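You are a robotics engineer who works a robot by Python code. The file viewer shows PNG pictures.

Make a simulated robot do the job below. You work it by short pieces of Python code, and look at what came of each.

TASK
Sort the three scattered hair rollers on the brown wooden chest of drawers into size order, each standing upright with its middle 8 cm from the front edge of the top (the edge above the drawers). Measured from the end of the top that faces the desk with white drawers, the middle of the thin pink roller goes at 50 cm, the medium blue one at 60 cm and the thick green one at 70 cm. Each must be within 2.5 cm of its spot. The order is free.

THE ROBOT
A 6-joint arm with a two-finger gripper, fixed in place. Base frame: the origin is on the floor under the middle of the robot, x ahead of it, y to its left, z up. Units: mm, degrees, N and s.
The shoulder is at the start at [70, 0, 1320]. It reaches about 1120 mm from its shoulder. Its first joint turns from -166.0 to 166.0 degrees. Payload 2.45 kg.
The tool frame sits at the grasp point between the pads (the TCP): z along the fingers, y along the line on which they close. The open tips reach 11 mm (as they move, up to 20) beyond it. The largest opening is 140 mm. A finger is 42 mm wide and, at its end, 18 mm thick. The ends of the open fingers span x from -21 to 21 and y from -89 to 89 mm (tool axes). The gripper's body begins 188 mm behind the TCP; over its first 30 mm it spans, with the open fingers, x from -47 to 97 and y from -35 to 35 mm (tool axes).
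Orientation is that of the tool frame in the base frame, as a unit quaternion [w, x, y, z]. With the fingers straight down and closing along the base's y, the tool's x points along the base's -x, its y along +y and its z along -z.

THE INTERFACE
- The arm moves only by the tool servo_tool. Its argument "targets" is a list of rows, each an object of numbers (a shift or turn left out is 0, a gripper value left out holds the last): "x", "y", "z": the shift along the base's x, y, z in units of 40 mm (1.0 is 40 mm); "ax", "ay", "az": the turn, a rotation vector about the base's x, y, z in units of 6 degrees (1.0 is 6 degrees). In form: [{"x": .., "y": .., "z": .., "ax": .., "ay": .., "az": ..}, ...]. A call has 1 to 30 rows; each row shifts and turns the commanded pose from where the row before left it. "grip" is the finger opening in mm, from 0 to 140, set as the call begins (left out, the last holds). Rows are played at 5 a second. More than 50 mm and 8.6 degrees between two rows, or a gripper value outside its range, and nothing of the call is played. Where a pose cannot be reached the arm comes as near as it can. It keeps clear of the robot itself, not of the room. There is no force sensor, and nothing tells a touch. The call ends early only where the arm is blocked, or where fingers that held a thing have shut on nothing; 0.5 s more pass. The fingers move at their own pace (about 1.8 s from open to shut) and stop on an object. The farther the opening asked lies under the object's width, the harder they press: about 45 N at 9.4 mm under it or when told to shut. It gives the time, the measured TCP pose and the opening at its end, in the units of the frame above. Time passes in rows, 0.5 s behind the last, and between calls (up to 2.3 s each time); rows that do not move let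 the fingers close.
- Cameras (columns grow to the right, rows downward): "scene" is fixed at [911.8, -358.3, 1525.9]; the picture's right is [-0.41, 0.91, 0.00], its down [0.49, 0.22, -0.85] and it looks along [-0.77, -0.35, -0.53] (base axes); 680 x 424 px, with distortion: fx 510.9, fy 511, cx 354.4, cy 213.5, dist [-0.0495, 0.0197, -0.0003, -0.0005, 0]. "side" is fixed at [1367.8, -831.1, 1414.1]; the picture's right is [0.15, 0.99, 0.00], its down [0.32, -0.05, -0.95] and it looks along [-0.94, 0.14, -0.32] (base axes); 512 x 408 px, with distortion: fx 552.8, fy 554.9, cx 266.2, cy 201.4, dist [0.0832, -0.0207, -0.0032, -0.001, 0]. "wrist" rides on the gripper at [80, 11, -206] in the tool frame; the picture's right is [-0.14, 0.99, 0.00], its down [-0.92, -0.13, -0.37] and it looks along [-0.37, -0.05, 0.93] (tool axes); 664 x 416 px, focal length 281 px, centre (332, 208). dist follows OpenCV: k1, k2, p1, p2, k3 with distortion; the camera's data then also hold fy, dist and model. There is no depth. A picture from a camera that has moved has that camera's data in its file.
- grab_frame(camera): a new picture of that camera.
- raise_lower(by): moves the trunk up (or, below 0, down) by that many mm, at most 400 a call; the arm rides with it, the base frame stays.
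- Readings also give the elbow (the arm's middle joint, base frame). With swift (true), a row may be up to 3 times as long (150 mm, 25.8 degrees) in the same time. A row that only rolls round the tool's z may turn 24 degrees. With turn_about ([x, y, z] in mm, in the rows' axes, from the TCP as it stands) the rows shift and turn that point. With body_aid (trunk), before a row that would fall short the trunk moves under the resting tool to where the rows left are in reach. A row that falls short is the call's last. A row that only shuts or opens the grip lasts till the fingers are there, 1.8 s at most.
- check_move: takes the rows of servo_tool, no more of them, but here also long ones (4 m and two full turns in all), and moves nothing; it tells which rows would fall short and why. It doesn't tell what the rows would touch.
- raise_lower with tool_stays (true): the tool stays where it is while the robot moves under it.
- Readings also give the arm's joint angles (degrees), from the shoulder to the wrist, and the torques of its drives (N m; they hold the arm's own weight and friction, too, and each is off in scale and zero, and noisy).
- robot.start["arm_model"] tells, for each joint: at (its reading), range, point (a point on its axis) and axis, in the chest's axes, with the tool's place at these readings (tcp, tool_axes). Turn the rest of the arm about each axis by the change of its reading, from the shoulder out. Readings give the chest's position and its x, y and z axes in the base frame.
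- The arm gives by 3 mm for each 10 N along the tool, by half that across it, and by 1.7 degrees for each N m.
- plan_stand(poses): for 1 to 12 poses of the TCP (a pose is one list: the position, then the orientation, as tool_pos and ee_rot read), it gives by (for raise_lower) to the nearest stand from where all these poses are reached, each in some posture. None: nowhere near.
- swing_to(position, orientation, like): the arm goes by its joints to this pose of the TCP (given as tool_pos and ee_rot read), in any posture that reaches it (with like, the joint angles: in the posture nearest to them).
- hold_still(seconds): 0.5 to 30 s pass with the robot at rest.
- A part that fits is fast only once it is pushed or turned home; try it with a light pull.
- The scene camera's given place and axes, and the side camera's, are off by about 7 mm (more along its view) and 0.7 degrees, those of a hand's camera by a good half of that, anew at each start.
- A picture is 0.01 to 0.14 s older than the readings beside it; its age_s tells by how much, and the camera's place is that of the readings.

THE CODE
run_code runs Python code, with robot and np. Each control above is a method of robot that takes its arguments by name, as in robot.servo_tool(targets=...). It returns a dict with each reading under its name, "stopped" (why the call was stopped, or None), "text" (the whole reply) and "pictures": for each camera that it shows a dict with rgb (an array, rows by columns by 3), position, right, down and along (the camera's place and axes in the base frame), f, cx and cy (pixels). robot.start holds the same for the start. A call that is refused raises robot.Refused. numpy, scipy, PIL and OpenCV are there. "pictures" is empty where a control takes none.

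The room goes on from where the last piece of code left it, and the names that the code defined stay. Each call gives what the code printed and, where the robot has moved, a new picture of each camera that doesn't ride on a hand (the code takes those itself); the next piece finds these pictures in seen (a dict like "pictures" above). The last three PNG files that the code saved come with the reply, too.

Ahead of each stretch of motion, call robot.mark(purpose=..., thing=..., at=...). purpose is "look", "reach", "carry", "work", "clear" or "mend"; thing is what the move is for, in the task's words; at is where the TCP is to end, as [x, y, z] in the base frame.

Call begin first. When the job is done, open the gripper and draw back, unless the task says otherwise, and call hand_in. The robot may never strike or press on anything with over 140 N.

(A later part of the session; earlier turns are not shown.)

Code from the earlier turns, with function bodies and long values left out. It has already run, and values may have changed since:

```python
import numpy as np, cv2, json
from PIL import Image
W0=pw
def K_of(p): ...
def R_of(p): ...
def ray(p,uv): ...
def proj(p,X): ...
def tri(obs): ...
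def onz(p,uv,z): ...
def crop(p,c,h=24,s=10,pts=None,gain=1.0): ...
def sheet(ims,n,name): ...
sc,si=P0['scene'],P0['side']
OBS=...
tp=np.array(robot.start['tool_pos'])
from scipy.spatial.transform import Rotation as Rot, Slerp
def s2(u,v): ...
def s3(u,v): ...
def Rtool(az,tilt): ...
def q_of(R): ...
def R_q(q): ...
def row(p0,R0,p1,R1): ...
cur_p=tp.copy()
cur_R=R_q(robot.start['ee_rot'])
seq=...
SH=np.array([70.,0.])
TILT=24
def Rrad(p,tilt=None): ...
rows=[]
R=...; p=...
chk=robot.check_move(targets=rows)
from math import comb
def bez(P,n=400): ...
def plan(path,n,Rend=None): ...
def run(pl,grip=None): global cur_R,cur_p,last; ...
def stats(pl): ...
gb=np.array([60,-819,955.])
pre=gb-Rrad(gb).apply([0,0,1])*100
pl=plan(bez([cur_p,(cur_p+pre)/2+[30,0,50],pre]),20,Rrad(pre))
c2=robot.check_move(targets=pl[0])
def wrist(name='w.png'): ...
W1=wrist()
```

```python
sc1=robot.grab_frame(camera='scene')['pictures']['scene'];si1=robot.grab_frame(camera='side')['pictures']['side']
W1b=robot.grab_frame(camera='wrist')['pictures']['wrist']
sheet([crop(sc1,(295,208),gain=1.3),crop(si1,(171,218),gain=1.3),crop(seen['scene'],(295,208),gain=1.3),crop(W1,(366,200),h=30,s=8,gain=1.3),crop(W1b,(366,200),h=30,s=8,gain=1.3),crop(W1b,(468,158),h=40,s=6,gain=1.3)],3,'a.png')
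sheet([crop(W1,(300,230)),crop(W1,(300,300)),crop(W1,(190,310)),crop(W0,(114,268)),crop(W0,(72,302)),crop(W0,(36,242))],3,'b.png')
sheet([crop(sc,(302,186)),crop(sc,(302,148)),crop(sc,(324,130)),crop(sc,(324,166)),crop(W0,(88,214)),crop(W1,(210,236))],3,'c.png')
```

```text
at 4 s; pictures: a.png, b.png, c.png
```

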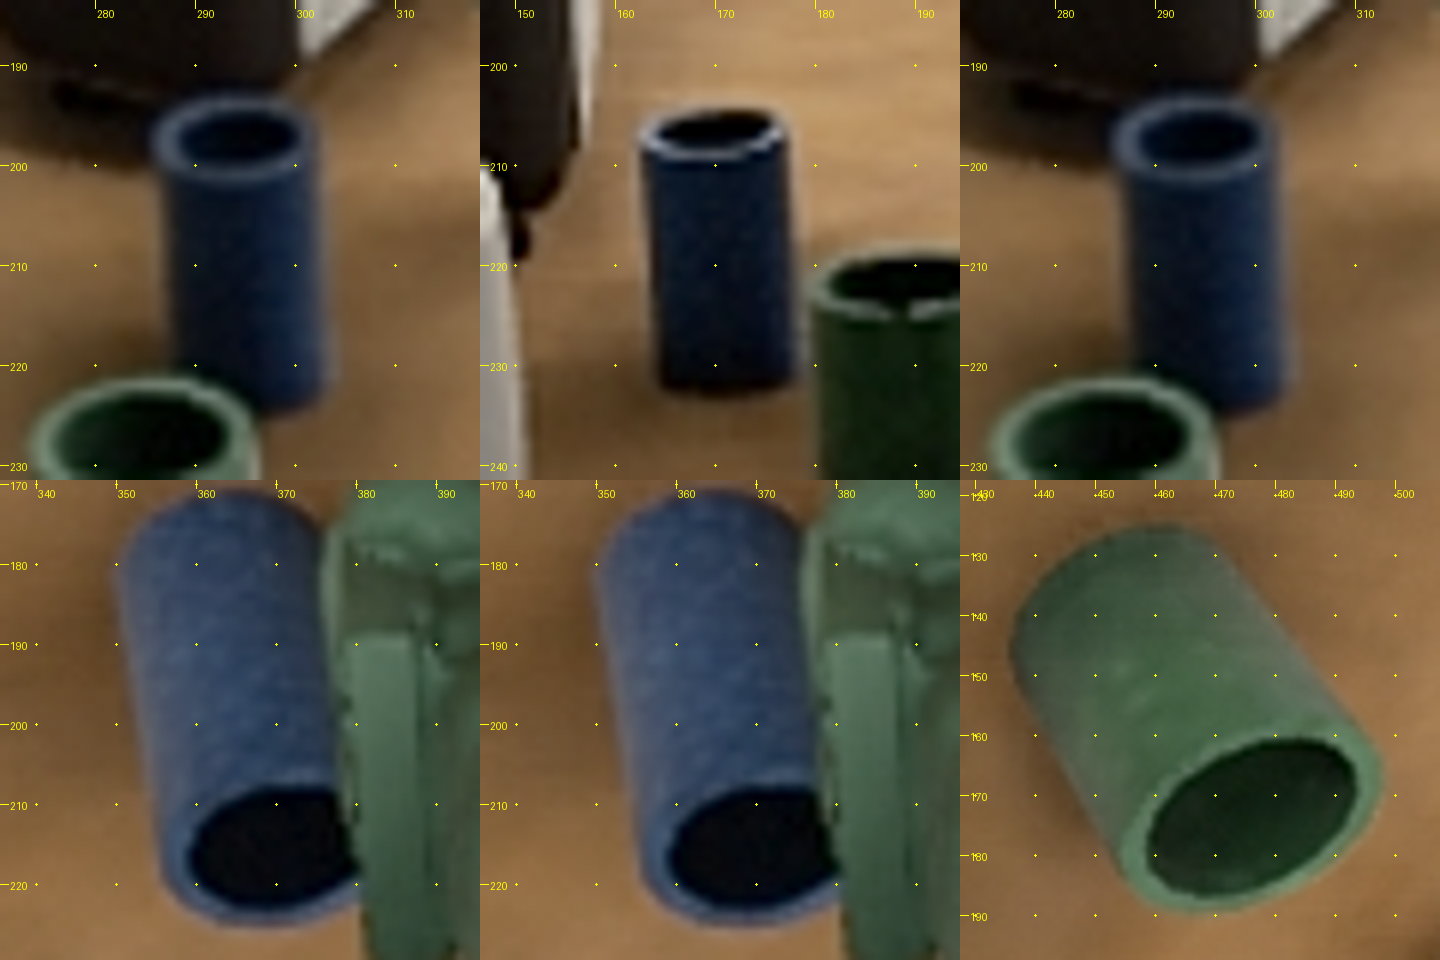

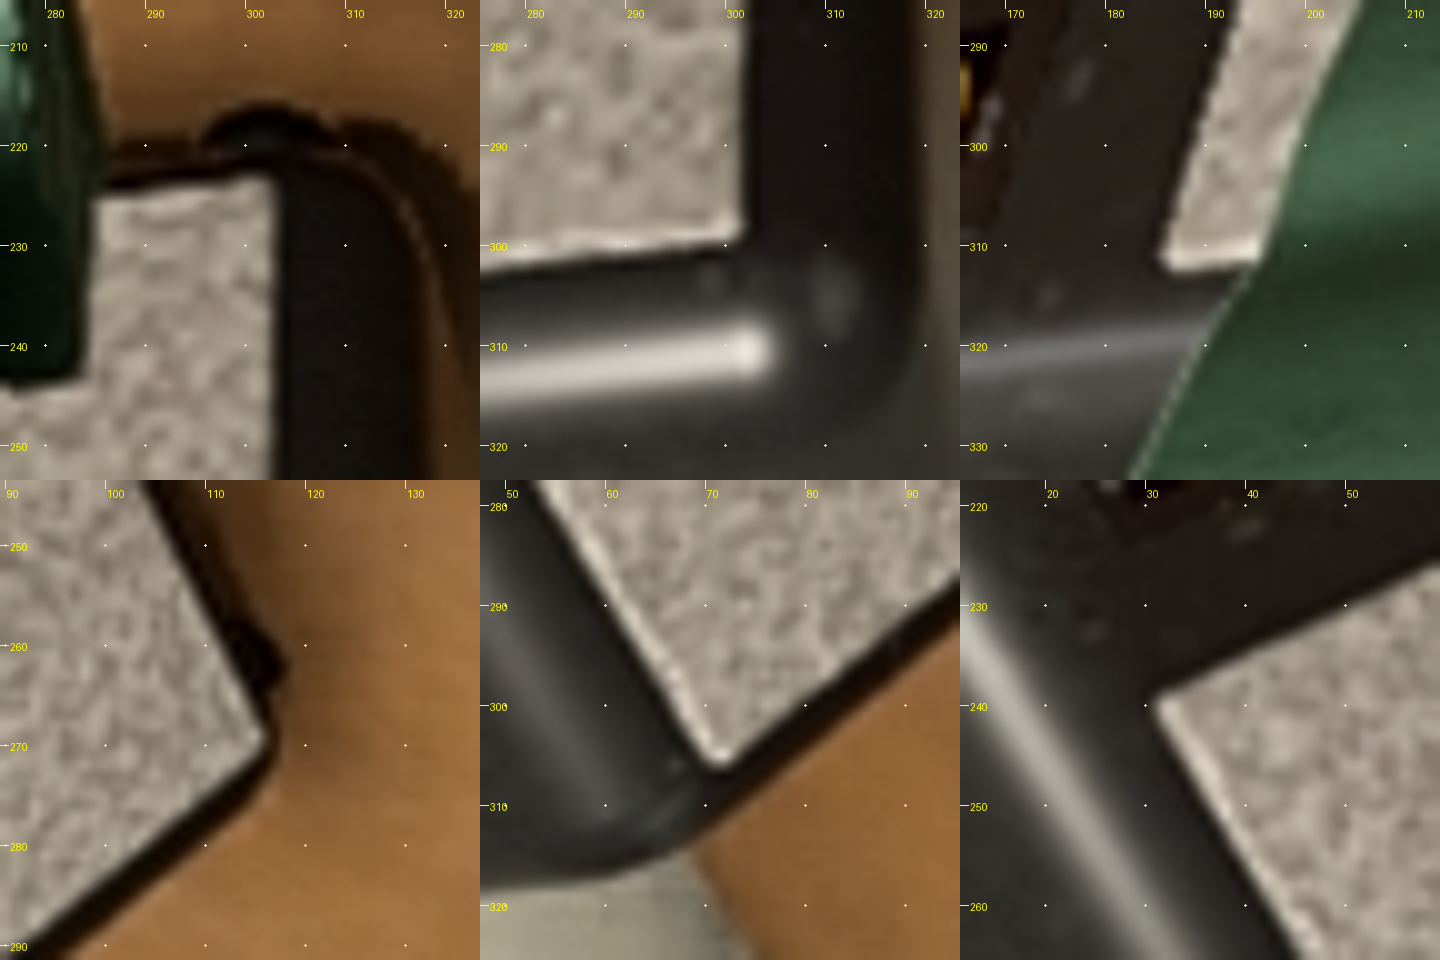

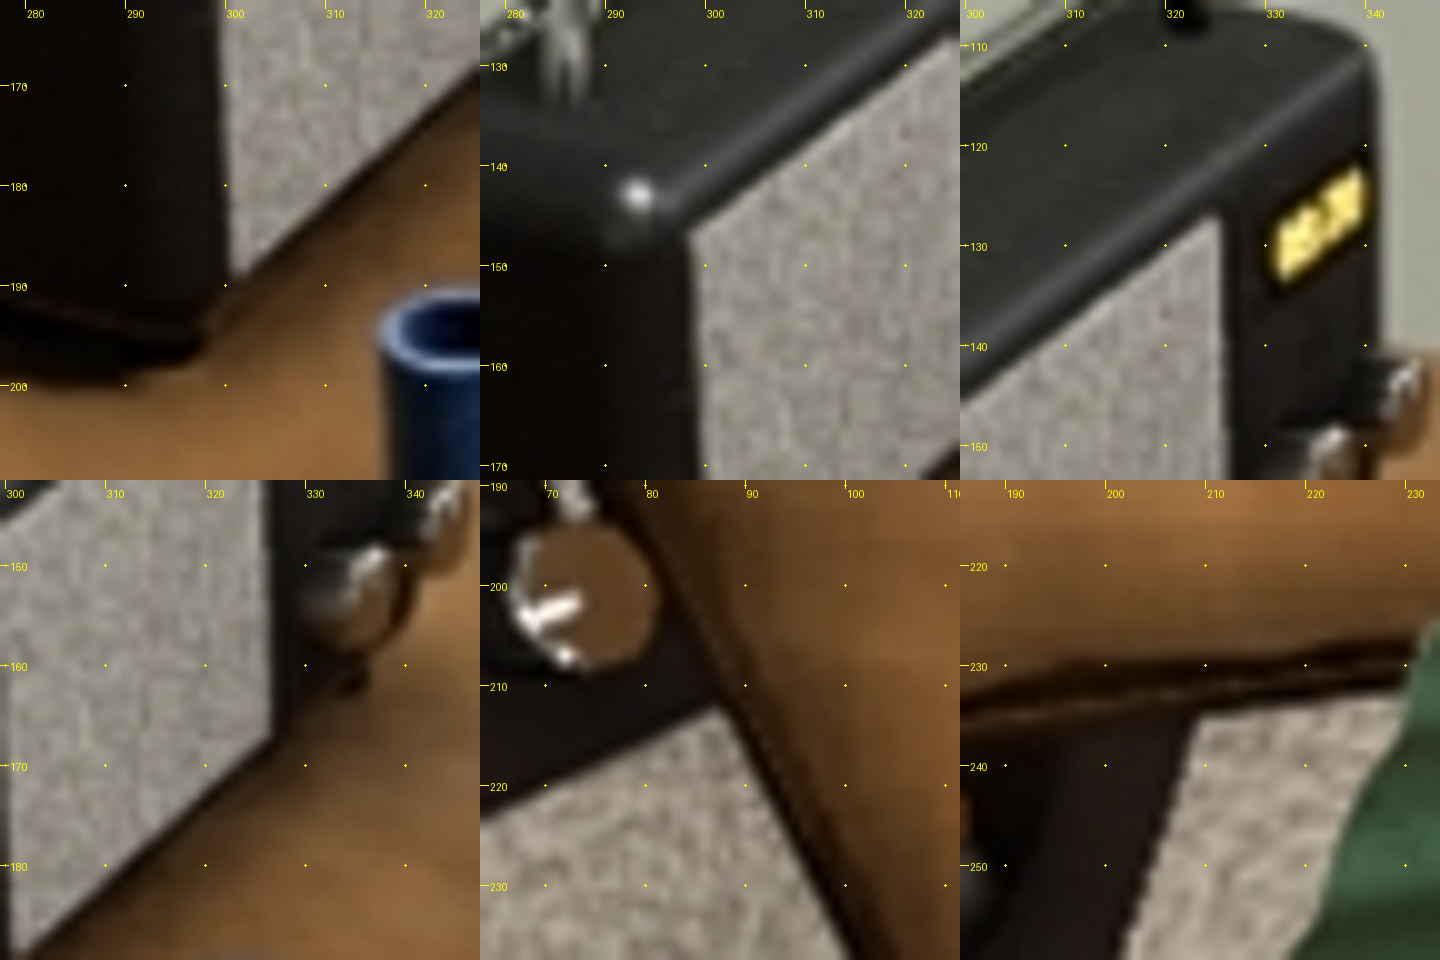

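```python
from scipy.optimize import least_squares
sc['n']='sc';si['n']='si';W0['n']='w';W1['n']='w'
OBS['green'].append((W1,(476.1,173.7)))
OBS['blue2']=[(sc,(294.1,197.2)),(si,(169.9,206.6)),(W1,(370.3,215.4))]
OBS['g1']=[(sc,(300.8,189.9)),(W0,(116.4,269.8)),(W1,(303.1,223.0))]
OBS['g2']=[(sc,(298.6,146.9)),(W0,(71.4,306.4)),(W1,(301.7,299.4))]
OBS['g3']=[(sc,(325.4,126.4)),(W0,(30.9,239.5)),(W1,(185.5,312.5))]
OBS['g4']=[(sc,(326.8,167.0)),(W0,(87.5,211.9)),(W1,(209.4,235.2))]
def corr(p,c):
    R=R_of(p);q=dict(p)
    q['position']=np.array(p['position'])+R.T@c[:3]
    R2=Rot.from_rotvec(np.radians(c[3:])).as_matrix()@R
    q['right'],q['down'],q['along']=R2;return q
def BA(verbose=True):
    global C,PT
    keys=list(OBS);x0=np.r_[np.zeros(18),np.concatenate([tri(OBS[k])[0] for k in keys])]
    def f(x):
        Cc={'sc':x[:6],'si':x[6:12],'w':x[12:18]};X=dict(zip(keys,x[18:].reshape(-1,3)));r=[]
        for k in keys:
            for p,uv in OBS[k]: r+=list((proj(corr(p,Cc[p['n']]),X[k])[0]-np.array(uv)-.5)/(1.5 if k=='knob' else .5))
        r+=list(x[:6]/[6,6,9,.6,.6,.6])+list(x[6:12]/[6,6,9,.6,.6,.6])+list(x[12:18]/[3,3,4,.35,.35,.35])
        r+=[(X['blue'][2]-X['blue2'][2])/.5,(X['dcorner'][2]-X['gapout'][2])/1,(X['gapin'][2]-X['gapout'][2])/1,(X['g1'][2]-X['g4'][2])/.7,(X['g2'][2]-X['g3'][2])/.7]
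        return np.array(r)
    s=least_squares(f,x0);x=s.x
    sd=np.sqrt(np.diag(np.linalg.inv(s.jac.T@s.jac)))
    C={'sc':x[:6],'si':x[6:12],'w':x[12:18]};PT=dict(zip(keys,x[18:].reshape(-1,3)))
    print('cost',s.cost,'max',np.abs(s.fun).max());print({k:v.round(2) for k,v in C.items()})
    for k,e in zip(keys,sd[18:].reshape(-1,3)): print(k,PT[k].round(1),e.round(1))
BA()
def cyl(c,r,z0,z1,n=28):
    a=np.linspace(0,2*np.pi,n,endpoint=False)
    return np.array([[c[0]+r*np.cos(t),c[1]+r*np.sin(t),z] for z in (z0,z1) for t in a])
ZT=PT['corner'][2]
ims=[]
for p,n,k,r,c,h,s in [(sc1,'sc','blue2',18,(295,208),24,10),(si1,'si','blue2',18,(171,218),24,10),(W1,'w','blue2',18,(366,200),30,8),(sc1,'sc','pink',16,(209,361),30,8),(si1,'si','green',22,(190,234),24,10),(W1,'w','green',22,(468,158),40,6)]:
    ims.append(crop(p,c,h,s,pts=proj(corr(p,C[n]),cyl(PT[k],r,ZT,PT[k][2]))-.5,gain=1.3))
sheet(ims,3,'a.png')
```

```text
cost 7.282731651634264 max 1.1457331785022031
{'sc': array([ -2.48,  -2.81, -10.31,  -0.42,   0.09,   0.5 ]), 'si': array([ 2.41,  2.4 , -6.12, -0.01,  0.15, -0.47]), 'w': array([-1.56,  1.2 ,  3.14,  0.02, -0.2 , -0.08])}
pink [ 530.5 -767.2  979.5] [3.1 2.4 3.5]
green [ 210.2 -828.   978.9] [1.9 1.8 3.4]
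blue [  60.9 -819.8  978.7] [1.7 1.6 3.5]
corner [-349.7 -643.9  915.2] [2.  1.6 4.3]
dcorner [-345.9 -622.9  912.2] [2.  1.5 4.1]
gapout [ 350.  -621.6  912.6] [2.6 2.1 3.9]
gapin [ 350.2 -640.3  912.9] [2.6 2.1 3.9]
knob [   1.3 -599.2  837.7] [3.6 3.  5.6]
blue2 [  98.9 -871.3  978.7] [1.5 1.8 3.5]
g1 [  11.7 -906.3  945. ] [1.4 2.  3.9]
g2 [  11.6 -906.  1055.3] [1.5 1.9 3.4]
g3 [-119.4 -906.5 1055.1] [1.5 1.7 3.4]
g4 [-120.2 -906.3  945. ] [1.6 1.9 3.9]
at 4 s; pictures: a.png
```

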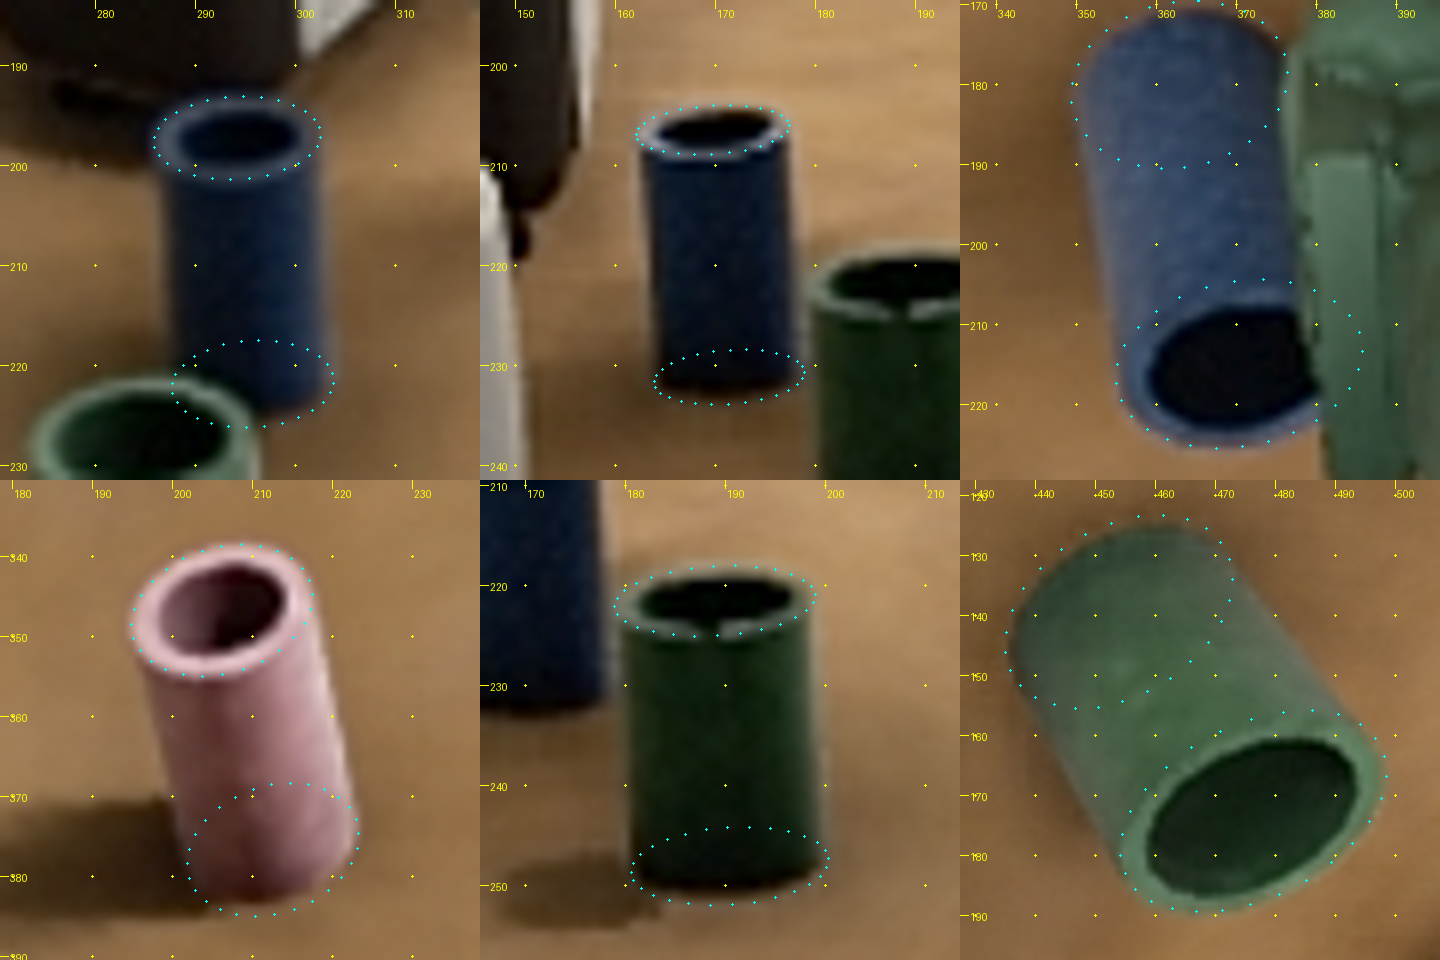

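```python
ZG=957.
gb=np.array([98.9,-871.3,ZG]);ax=Rrad(gb).apply([0,0,1])
pl=plan(bez([cur_p,gb-ax*100,gb-ax*70,gb]),10);stats(pl)
assert 'every row is in reach' in robot.check_move(targets=pl[0])['text']
robot.mark(purpose='reach',thing='medium blue hair roller',at=gb.tolist())
run(pl,grip=68)
W2=wrist()
```

```text
max step 23.0 0.7
time: 7.0
tool_pos: [100.9, -871.1, 955.7]
ee_rot: [0.15, 0.682, 0.701, -0.145]
finger_gap: 68.0
joint angles: [88.1, 68.9, 0.0, 55.5, 0.0, 31.6, 0.2]
joint torques: [-0.24, -39.06, 0.12, -12.52, -0.06, -0.77, 0.02]
elbow: [83.9, -402.1, 1433.2]
joints allow a turn about the tool's z of: [170.0, -170.0]
trunk travel left (down, up): [-130.0, 100.0]
chest position: [40.9, -1.0, 1320.9]
chest axes: [[1.0, 0.0, -0.0001], [0.0, 1.0, 0.0002], [0.0001, -0.0002, 1.0]]
stopped None aim [  98.9 -871.3  957. ] [ 0.1494  0.6801  0.703  -0.1446]
at 7 s; pictures: scene, side, w.png
```

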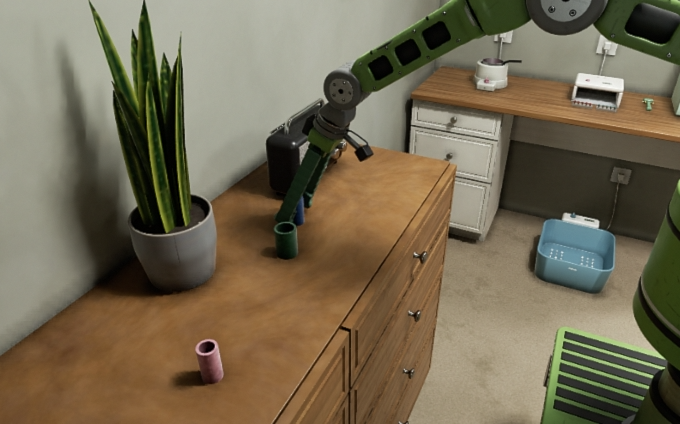

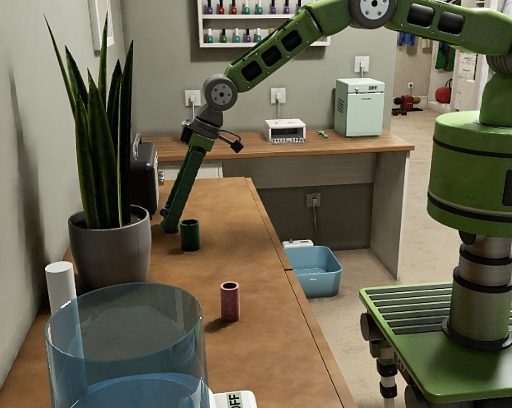

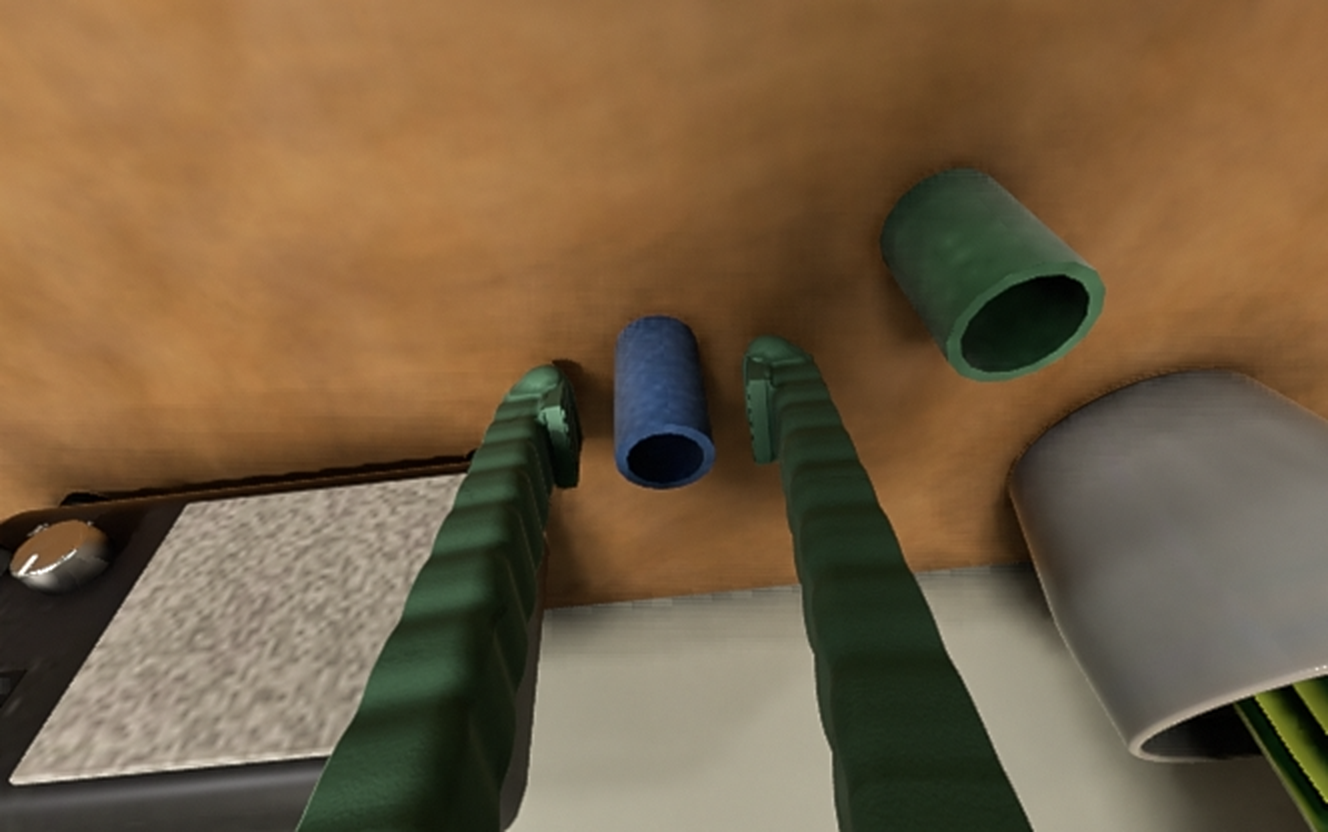

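```python
W2['n']='w'
print(proj(corr(W2,C['w']),[PT['blue2'],PT['green']])*2)
g=robot.servo_tool(targets=[{}],grip=27.5);print(g['text'])
W3=wrist();W3['n']='w'
```

```text
[[ 666.64808935  454.74567641]
 [1025.99740975  320.73255893]]
time: 8.8
tool_pos: [98.4, -871.8, 956.3]
ee_rot: [0.15, 0.682, 0.701, -0.145]
finger_gap: 35.8
joint angles: [88.1, 68.8, 0.0, 55.7, 0.1, 31.5, 0.1]
joint torques: [-0.26, -38.26, -0.11, -12.62, 0.01, -0.66, 0.01]
elbow: [83.9, -402.1, 1433.2]
joints allow a turn about the tool's z of: [170.0, -170.0]
trunk travel left (down, up): [-130.0, 100.0]
chest position: [40.8, -0.8, 1320.9]
chest axes: [[1.0, 0.0, 0.0], [0.0, 1.0, 0.0], [0.0, 0.0, 1.0]]
at 9 s; pictures: scene, side, w.png
```

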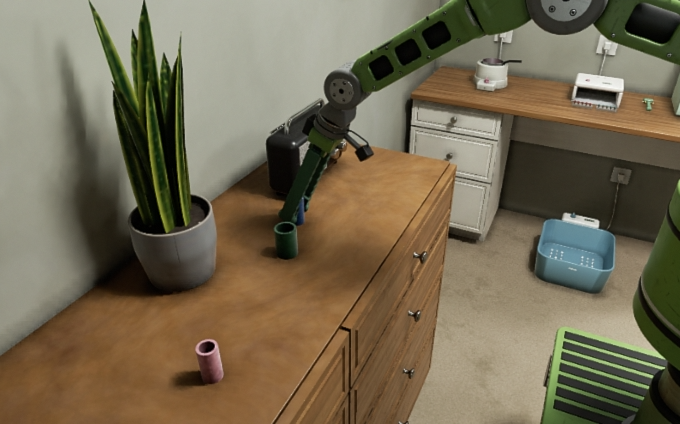

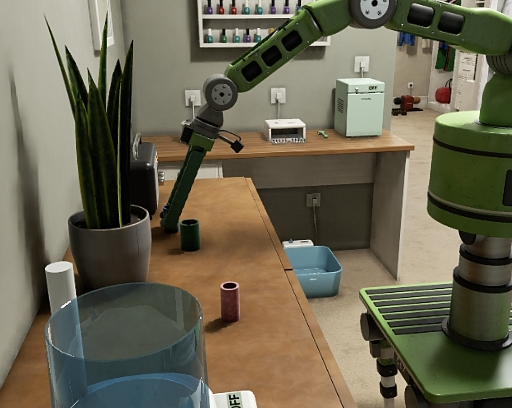

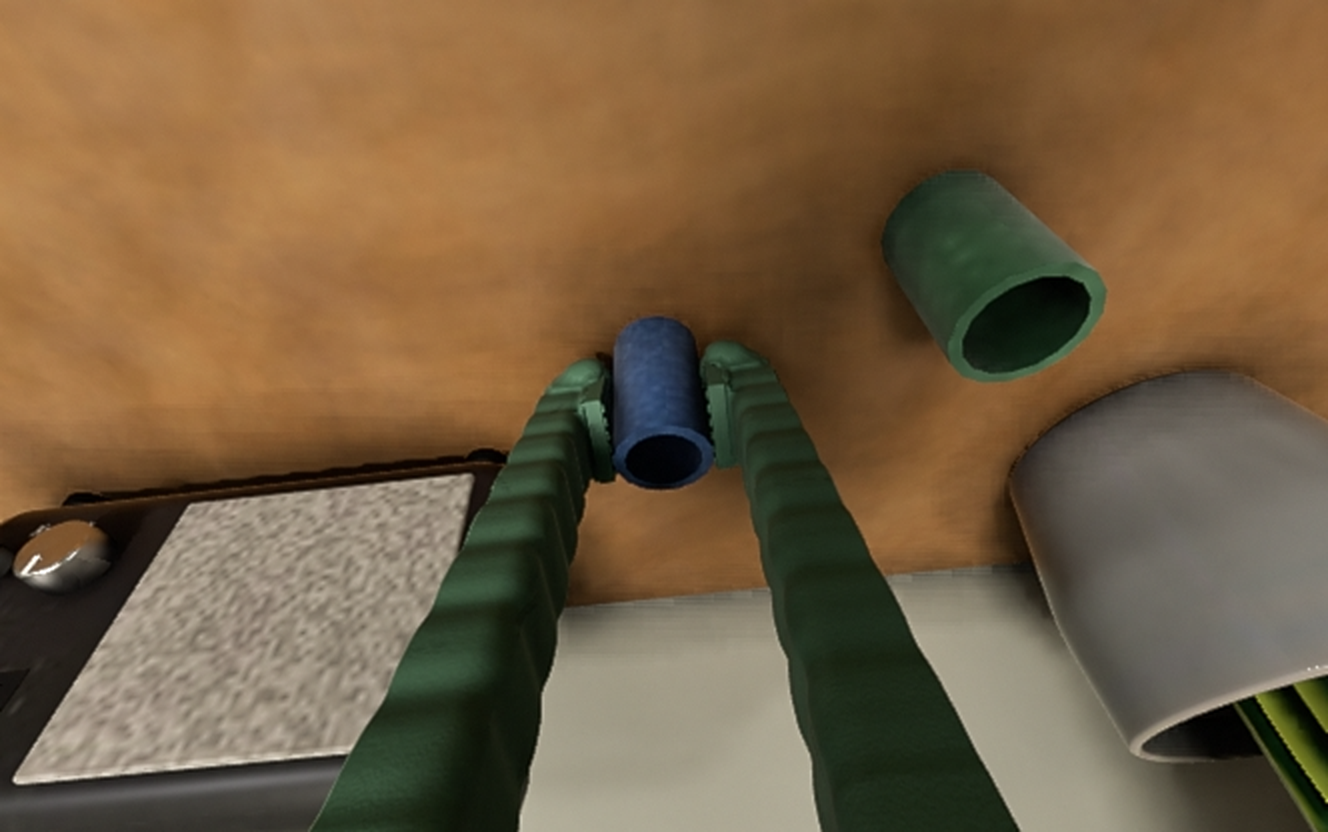

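```python
YT=-721.;tb=np.array([250,YT,ZG])
pl=plan(bez([cur_p,cur_p+[0,3,100],[130,-745,1075],tb+[0,0,100],tb]),18);stats(pl)
assert 'every row is in reach' in robot.check_move(targets=pl[0])['text']
robot.mark(purpose='carry',thing='medium blue hair roller',at=tb.tolist())
run(pl)
W4=wrist();W4['n']='w'
a=robot.grab_frame(camera='scene')['pictures']['scene'];b=robot.grab_frame(camera='side')['pictures']['side']
ims=[]
for p,n in [(a,'sc'),(b,'si')]:
    q=corr(p,C[n]);ims.append(crop(p,proj(q,tb-[0,0,10])[0],30,10,pts=proj(q,cyl(tb,17.5,917,979))-.5,gain=1.3))
sheet(ims,2,'a.png')
```

```text
max step 28.1 1.8
time: 12.9
tool_pos: [249.3, -721.4, 958.1]
ee_rot: [0.164, 0.603, 0.77, -0.13]
finger_gap: 35.8
joint angles: [76.0, 52.9, 0.0, 91.5, -0.8, 11.4, 1.0]
joint torques: [-0.76, -32.63, -0.13, -9.89, -0.11, -0.73, -0.01]
elbow: [154.8, -346.0, 1538.9]
joints allow a turn about the tool's z of: [170.0, -170.0]
trunk travel left (down, up): [-130.0, 100.0]
chest position: [40.8, -0.7, 1320.9]
chest axes: [[1.0, 0.0, 0.0], [0.0, 1.0, -0.0001], [0.0, 0.0001, 1.0]]
stopped None aim [ 250. -721.  957.] [ 0.1639  0.6021  0.7709 -0.128 ]
at 13 s; pictures: scene, side, w.png, a.png
```

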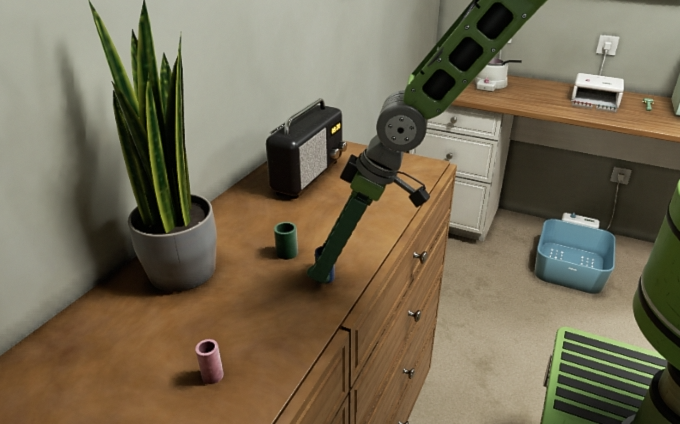

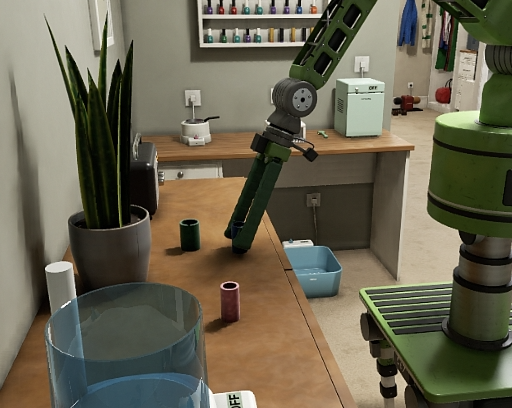

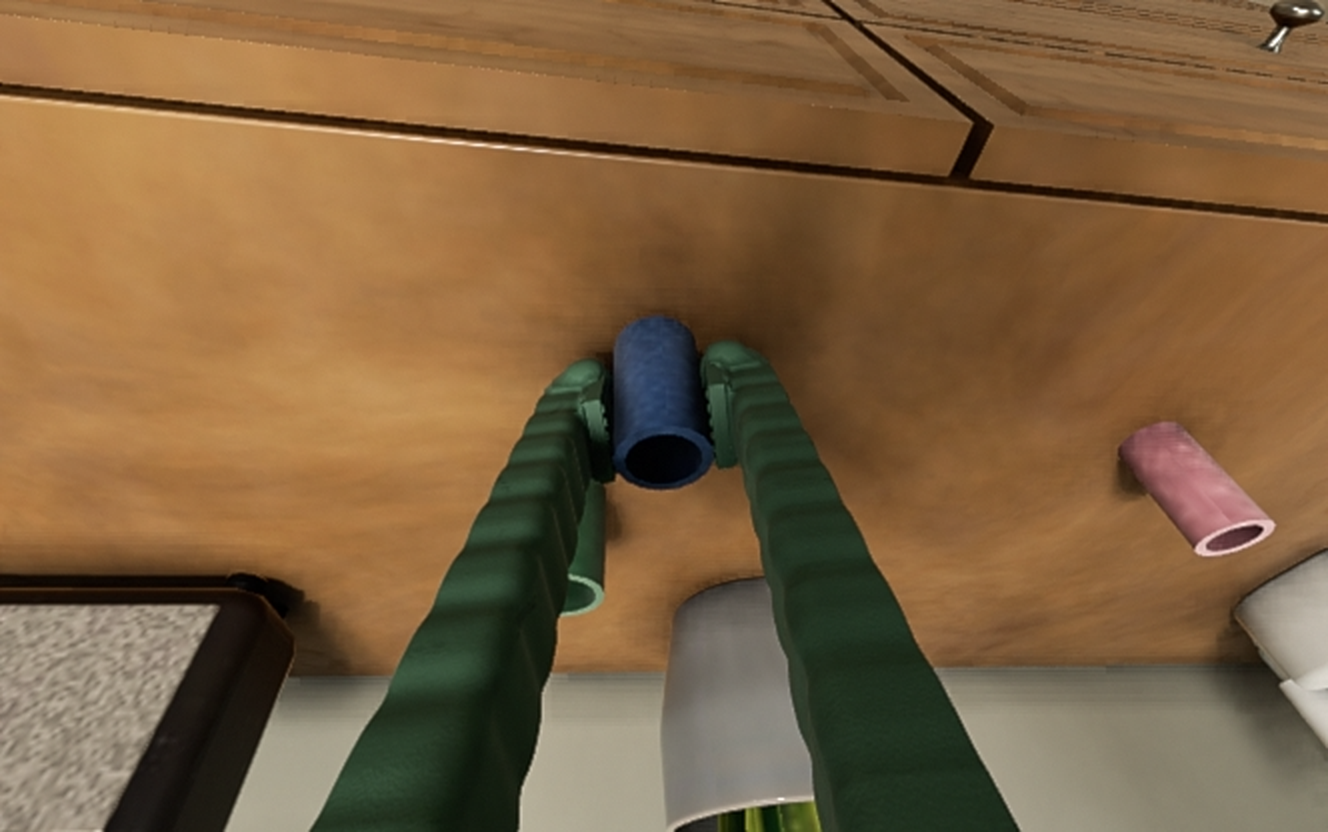

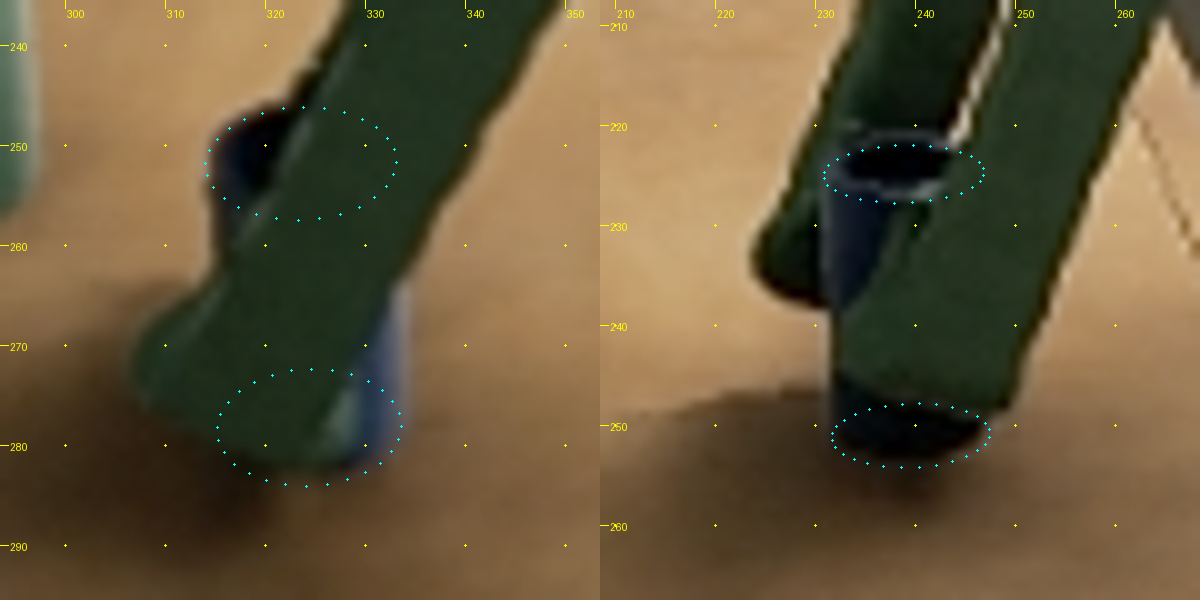

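```python
q=corr(W4,C['w'])
E=[onz(q,(u/2,v/2),917) for u,v in [(5,96),(520,145),(958,183),(1320,221)]];print(np.round(E,1))
print('gap',onz(q,(982/2,123/2),914).round(1),'pink',onz(q,(1235/2,537/2),979).round(1))
assert abs(np.mean([e[1] for e in E])-80-YT)<6
p1=cur_p-[0,0,1.6];run(([row(cur_p,cur_R,p1,cur_R)],p1,cur_R))
robot.mark(purpose='clear',thing='medium blue hair roller',at=cur_p.tolist())
print(robot.servo_tool(targets=[{}],grip=74)['finger_gap'])
gg=np.array([210.2,-828,ZG]);axg=Rrad(gg).apply([0,0,1]);preg=gg-axg*72
pl=plan(bez([cur_p,cur_p+[0,10,85],preg-axg*45,preg]),11);stats(pl)
assert 'every row is in reach' in robot.check_move(targets=pl[0])['text']
robot.mark(purpose='reach',thing='thick green hair roller',at=gg.tolist())
run(pl)
W5=wrist();W5['n']='w'
print(proj(corr(W5,C['w']),[[250,YT,979],PT['green'],PT['pink']])*2)
```

```text
[[  45.9 -641.1  917. ]
 [ 194.3 -641.   917. ]
 [ 348.1 -639.6  917. ]
 [ 502.7 -640.8  917. ]]
gap [ 348.2 -620.4  914. ] pink [ 533.2 -770.   979. ]
time: 13.4
tool_pos: [249.8, -721.1, 956.8]
ee_rot: [0.164, 0.603, 0.77, -0.13]
finger_gap: 35.8
joint angles: [75.9, 53.1, 0.0, 91.5, -0.9, 11.2, 1.1]
joint torques: [-0.32, -32.6, -0.08, -9.7, -0.06, -0.75, 0.0]
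elbow: [156.5, -345.4, 1537.6]
joints allow a turn about the tool's z of: [170.0, -170.0]
trunk travel left (down, up): [-130.0, 100.0]
chest position: [40.8, -0.8, 1320.9]
chest axes: [[1.0, 0.0, 0.0], [0.0, 1.0, 0.0], [0.0, 0.0, 1.0]]
stopped None aim [ 250.  -721.   955.4] [ 0.1639  0.6021  0.7709 -0.128 ]
73.6
max step 22.4 1.0
time: 17.3
tool_pos: [205.2, -799.6, 1022.6]
ee_rot: [0.16, 0.632, 0.746, -0.134]
finger_gap: 73.6
joint angles: [80.4, 54.2, 0.0, 75.6, 0.3, 26.2, -0.1]
joint torques: [-0.22, -34.67, -0.12, -12.3, -0.05, -0.62, -0.03]
elbow: [128.7, -353.4, 1528.4]
joints allow a turn about the tool's z of: [170.0, -170.0]
trunk travel left (down, up): [-130.0, 100.0]
chest position: [40.8, -0.7, 1320.9]
chest axes: [[1.0, 0.0, 0.0], [0.0, 1.0, -0.0001], [0.0, 0.0001, 1.0]]
stopped None aim [ 205.3 -799.1 1022.8] [ 0.1588  0.6313  0.7472 -0.1342]
[[ 794.7983594   161.98056046]
 [ 668.28516778  388.27183492]
 [1390.86043039  278.579478  ]]
at 17 s; pictures: scene, side, w.png
```

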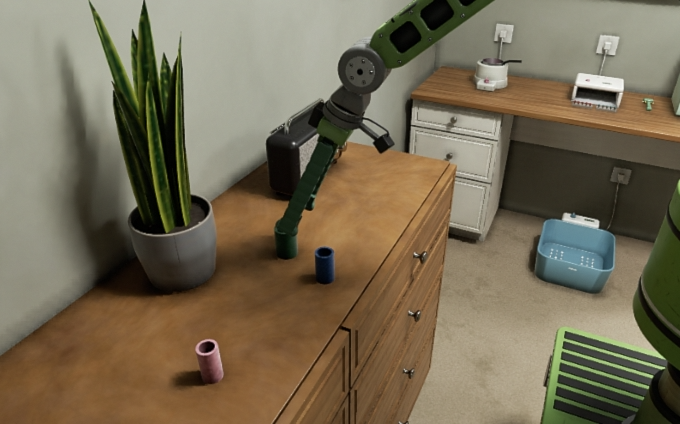

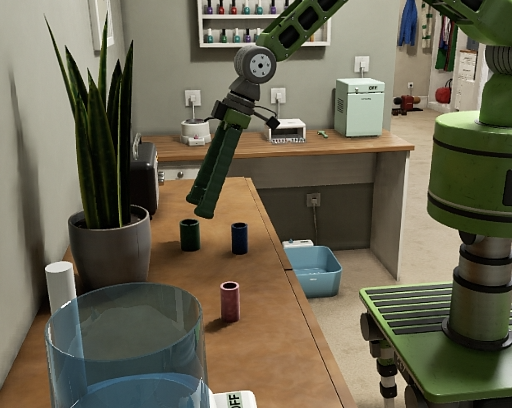

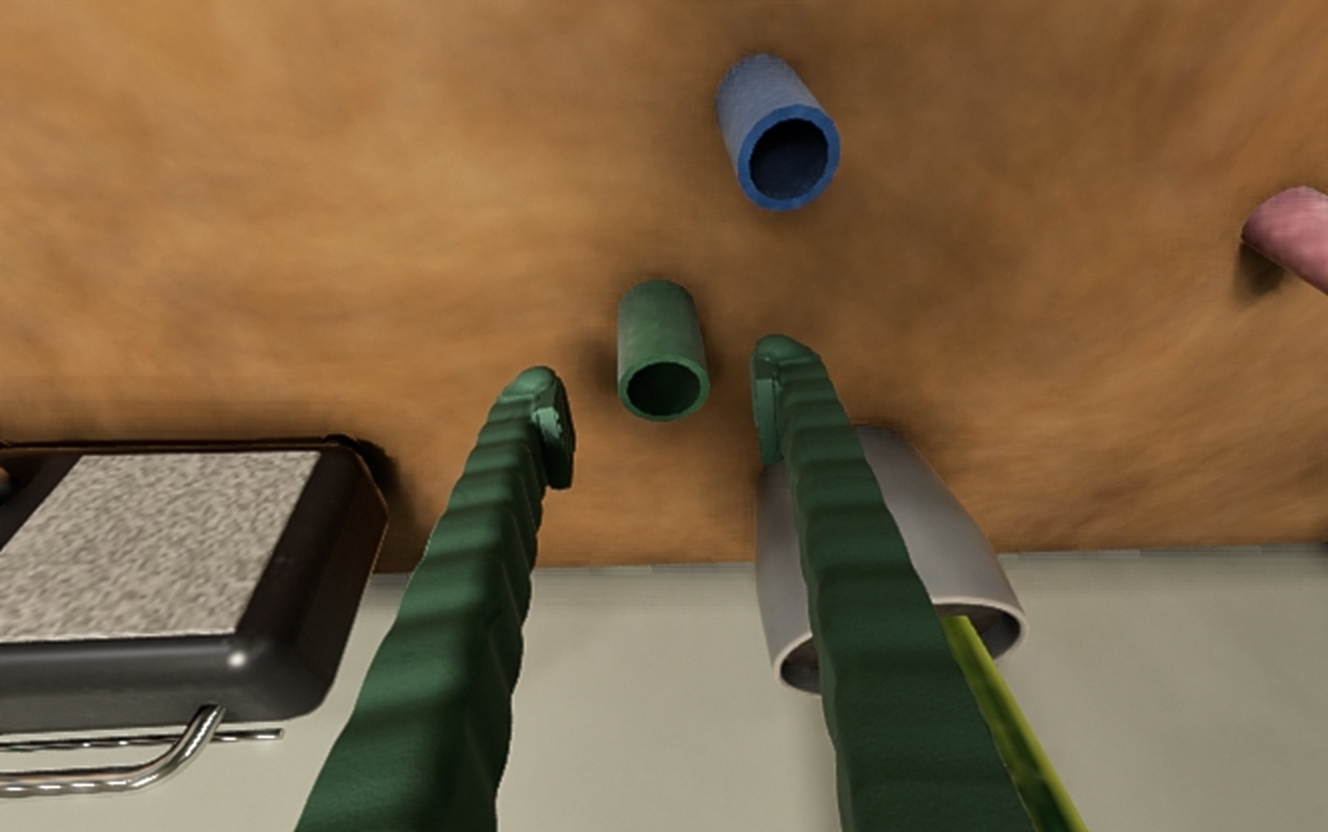

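```python
pl=plan(bez([cur_p,gg]),7);stats(pl)
run(pl)
W6=wrist('w0.png');W6['n']='w'
def hole(p,c=(332,228),h=32,thr=32):
    g=p['rgb'].astype(float).max(2)[c[1]-h:c[1]+h,c[0]-h:c[0]+h]
    n,l,st,ce=cv2.connectedComponentsWithStats((cv2.GaussianBlur(g,(3,3),0)<thr).astype(np.uint8))
    if n<2: return None,0
    i=1+np.argmax(st[1:,4]);return ce[i]+[c[0]-h,c[1]-h],st[i,4]
hc,ar=hole(W6,thr=42);print(hole(W2),hc,ar)
if ar>200 and np.linalg.norm(hc-[332,228])<7:
    g=robot.servo_tool(targets=[{}],grip=35.5);print(g['text'])
    W7=wrist()
```

```text
max step 16.0 0.0
time: 19.0
tool_pos: [209.2, -828.5, 959.1]
ee_rot: [0.16, 0.632, 0.746, -0.133]
finger_gap: 73.6
joint angles: [80.4, 63.7, 0.0, 66.5, 0.2, 25.8, 0.0]
joint torques: [0.02, -37.35, 0.07, -11.94, 0.04, -0.71, -0.06]
elbow: [132.7, -387.0, 1470.1]
joints allow a turn about the tool's z of: [170.0, -170.0]
trunk travel left (down, up): [-130.0, 100.0]
chest position: [40.8, -0.8, 1320.9]
chest axes: [[1.0, 0.0, 0.0], [0.0, 1.0, 0.0], [0.0, 0.0, 1.0]]
stopped None aim [ 210.2 -828.   957. ] [ 0.1588  0.6313  0.7472 -0.1342]
(array([331.79089616, 229.3200569 ]), np.int32(703)) [331.09748667 228.0571211 ] 1313
time: 20.2
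tool_pos: [209.2, -828.5, 959.0]
ee_rot: [0.16, 0.632, 0.747, -0.133]
finger_gap: 41.5
joint angles: [80.4, 63.7, 0.0, 66.6, 0.2, 25.7, 0.0]
joint torques: [-0.15, -36.76, -0.09, -12.22, -0.01, -0.68, -0.03]
elbow: [132.7, -387.0, 1470.1]
joints allow a turn about the tool's z of: [170.0, -170.0]
trunk travel left (down, up): [-130.0, 100.0]
chest position: [40.8, -0.8, 1320.9]
chest axes: [[1.0, 0.0, 0.0], [0.0, 1.0, 0.0], [0.0, 0.0, 1.0]]
at 20 s; pictures: scene, side, w0.png, w.png
```

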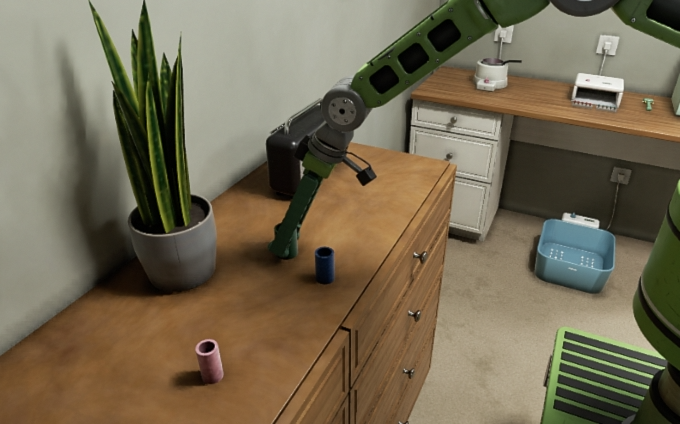

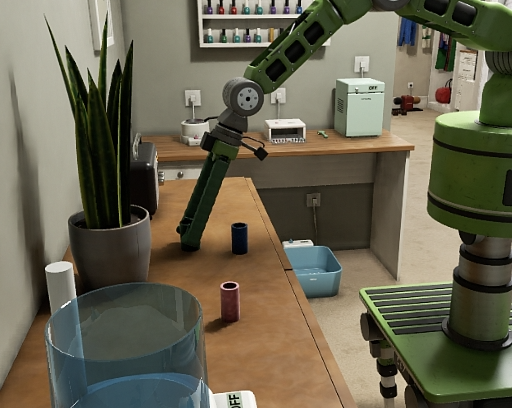

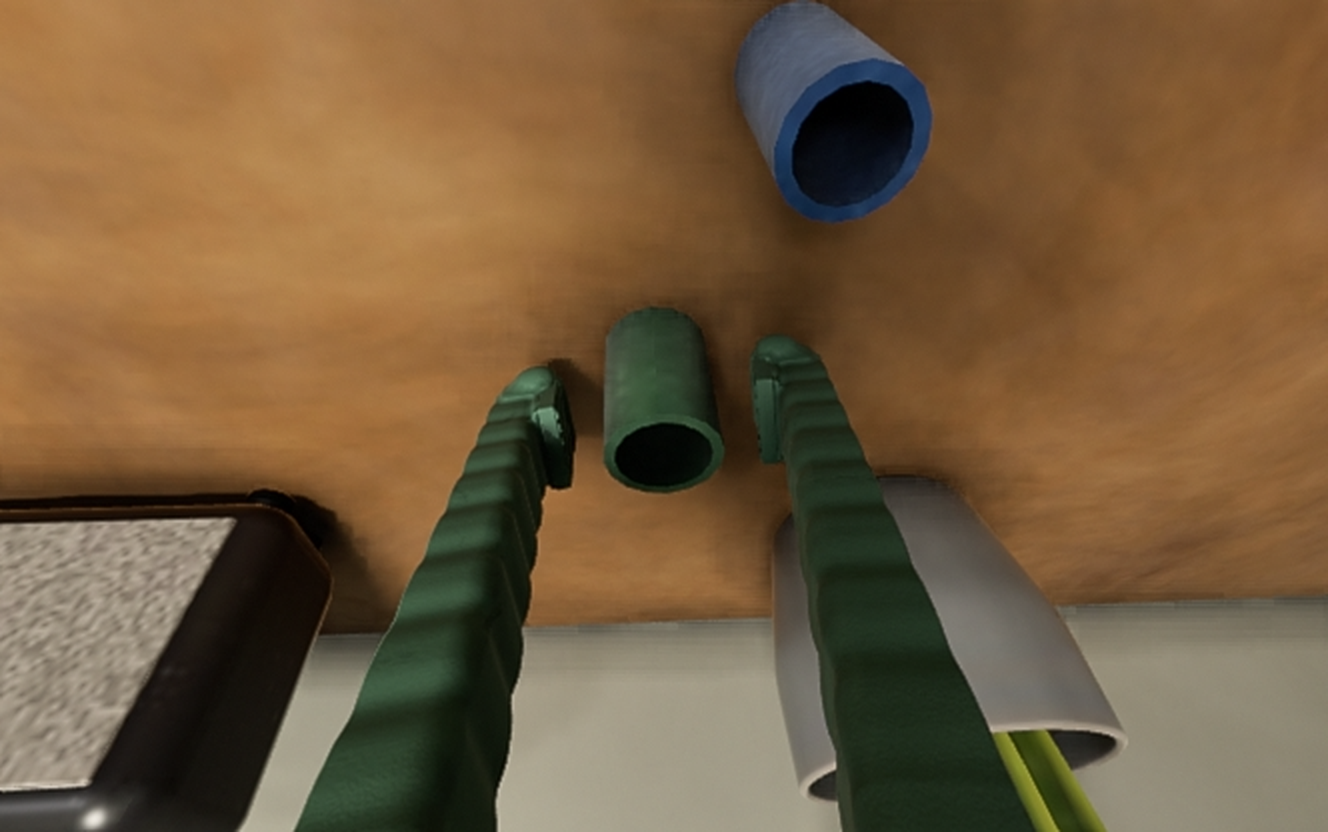

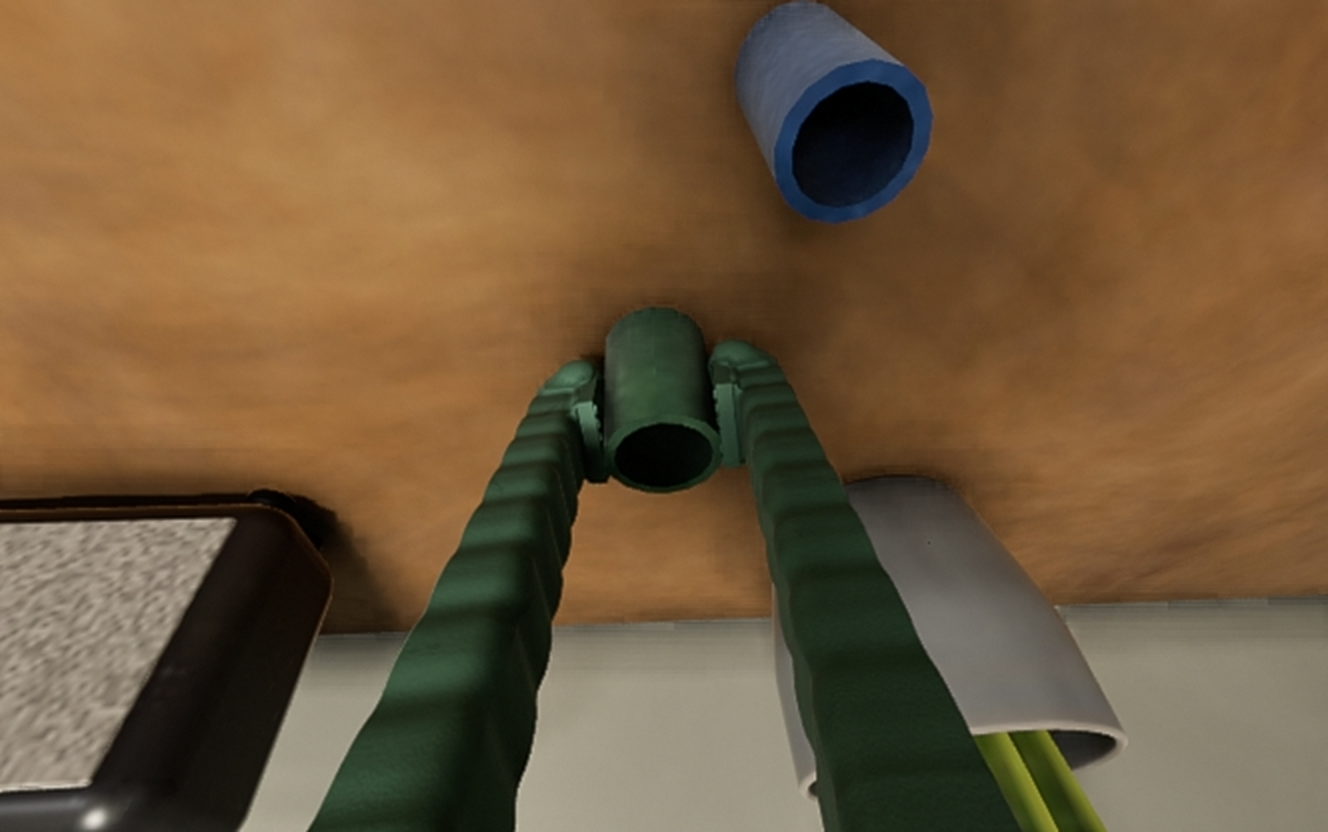

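```python
tg=np.array([350,YT,ZG])
pl=plan(bez([cur_p,cur_p+[0,3,105],[285,-785,1075],tg+[0,0,105],tg]),17);stats(pl)
assert 'every row is in reach' in robot.check_move(targets=pl[0])['text']
robot.mark(purpose='carry',thing='thick green hair roller',at=tg.tolist())
run(pl)
W8=wrist();W8['n']='w'
print(proj(corr(W8,C['w']),[[250,YT,979],PT['pink']])*2)
```

```text
max step 27.1 1.8
time: 23.8
tool_pos: [351.2, -722.1, 958.3]
ee_rot: [0.172, 0.552, 0.807, -0.117]
finger_gap: 41.5
joint angles: [68.8, 56.0, 0.0, 84.2, 0.2, 15.8, -0.2]
joint torques: [-0.24, -31.06, -0.22, -9.44, 0.03, -0.26, -0.04]
elbow: [200.8, -342.3, 1517.7]
joints allow a turn about the tool's z of: [170.0, -170.0]
trunk travel left (down, up): [-130.0, 100.0]
chest position: [40.7, -0.6, 1320.9]
chest axes: [[1.0, 0.0, 0.0001], [0.0, 1.0, -0.0002], [-0.0001, 0.0002, 1.0]]
stopped None aim [ 350. -721.  957.] [ 0.1716  0.5525  0.8072 -0.1174]
[[ 368.8365221   414.87529495]
 [1005.40339989  556.19923612]]
at 24 s; pictures: scene, side, w.png
```

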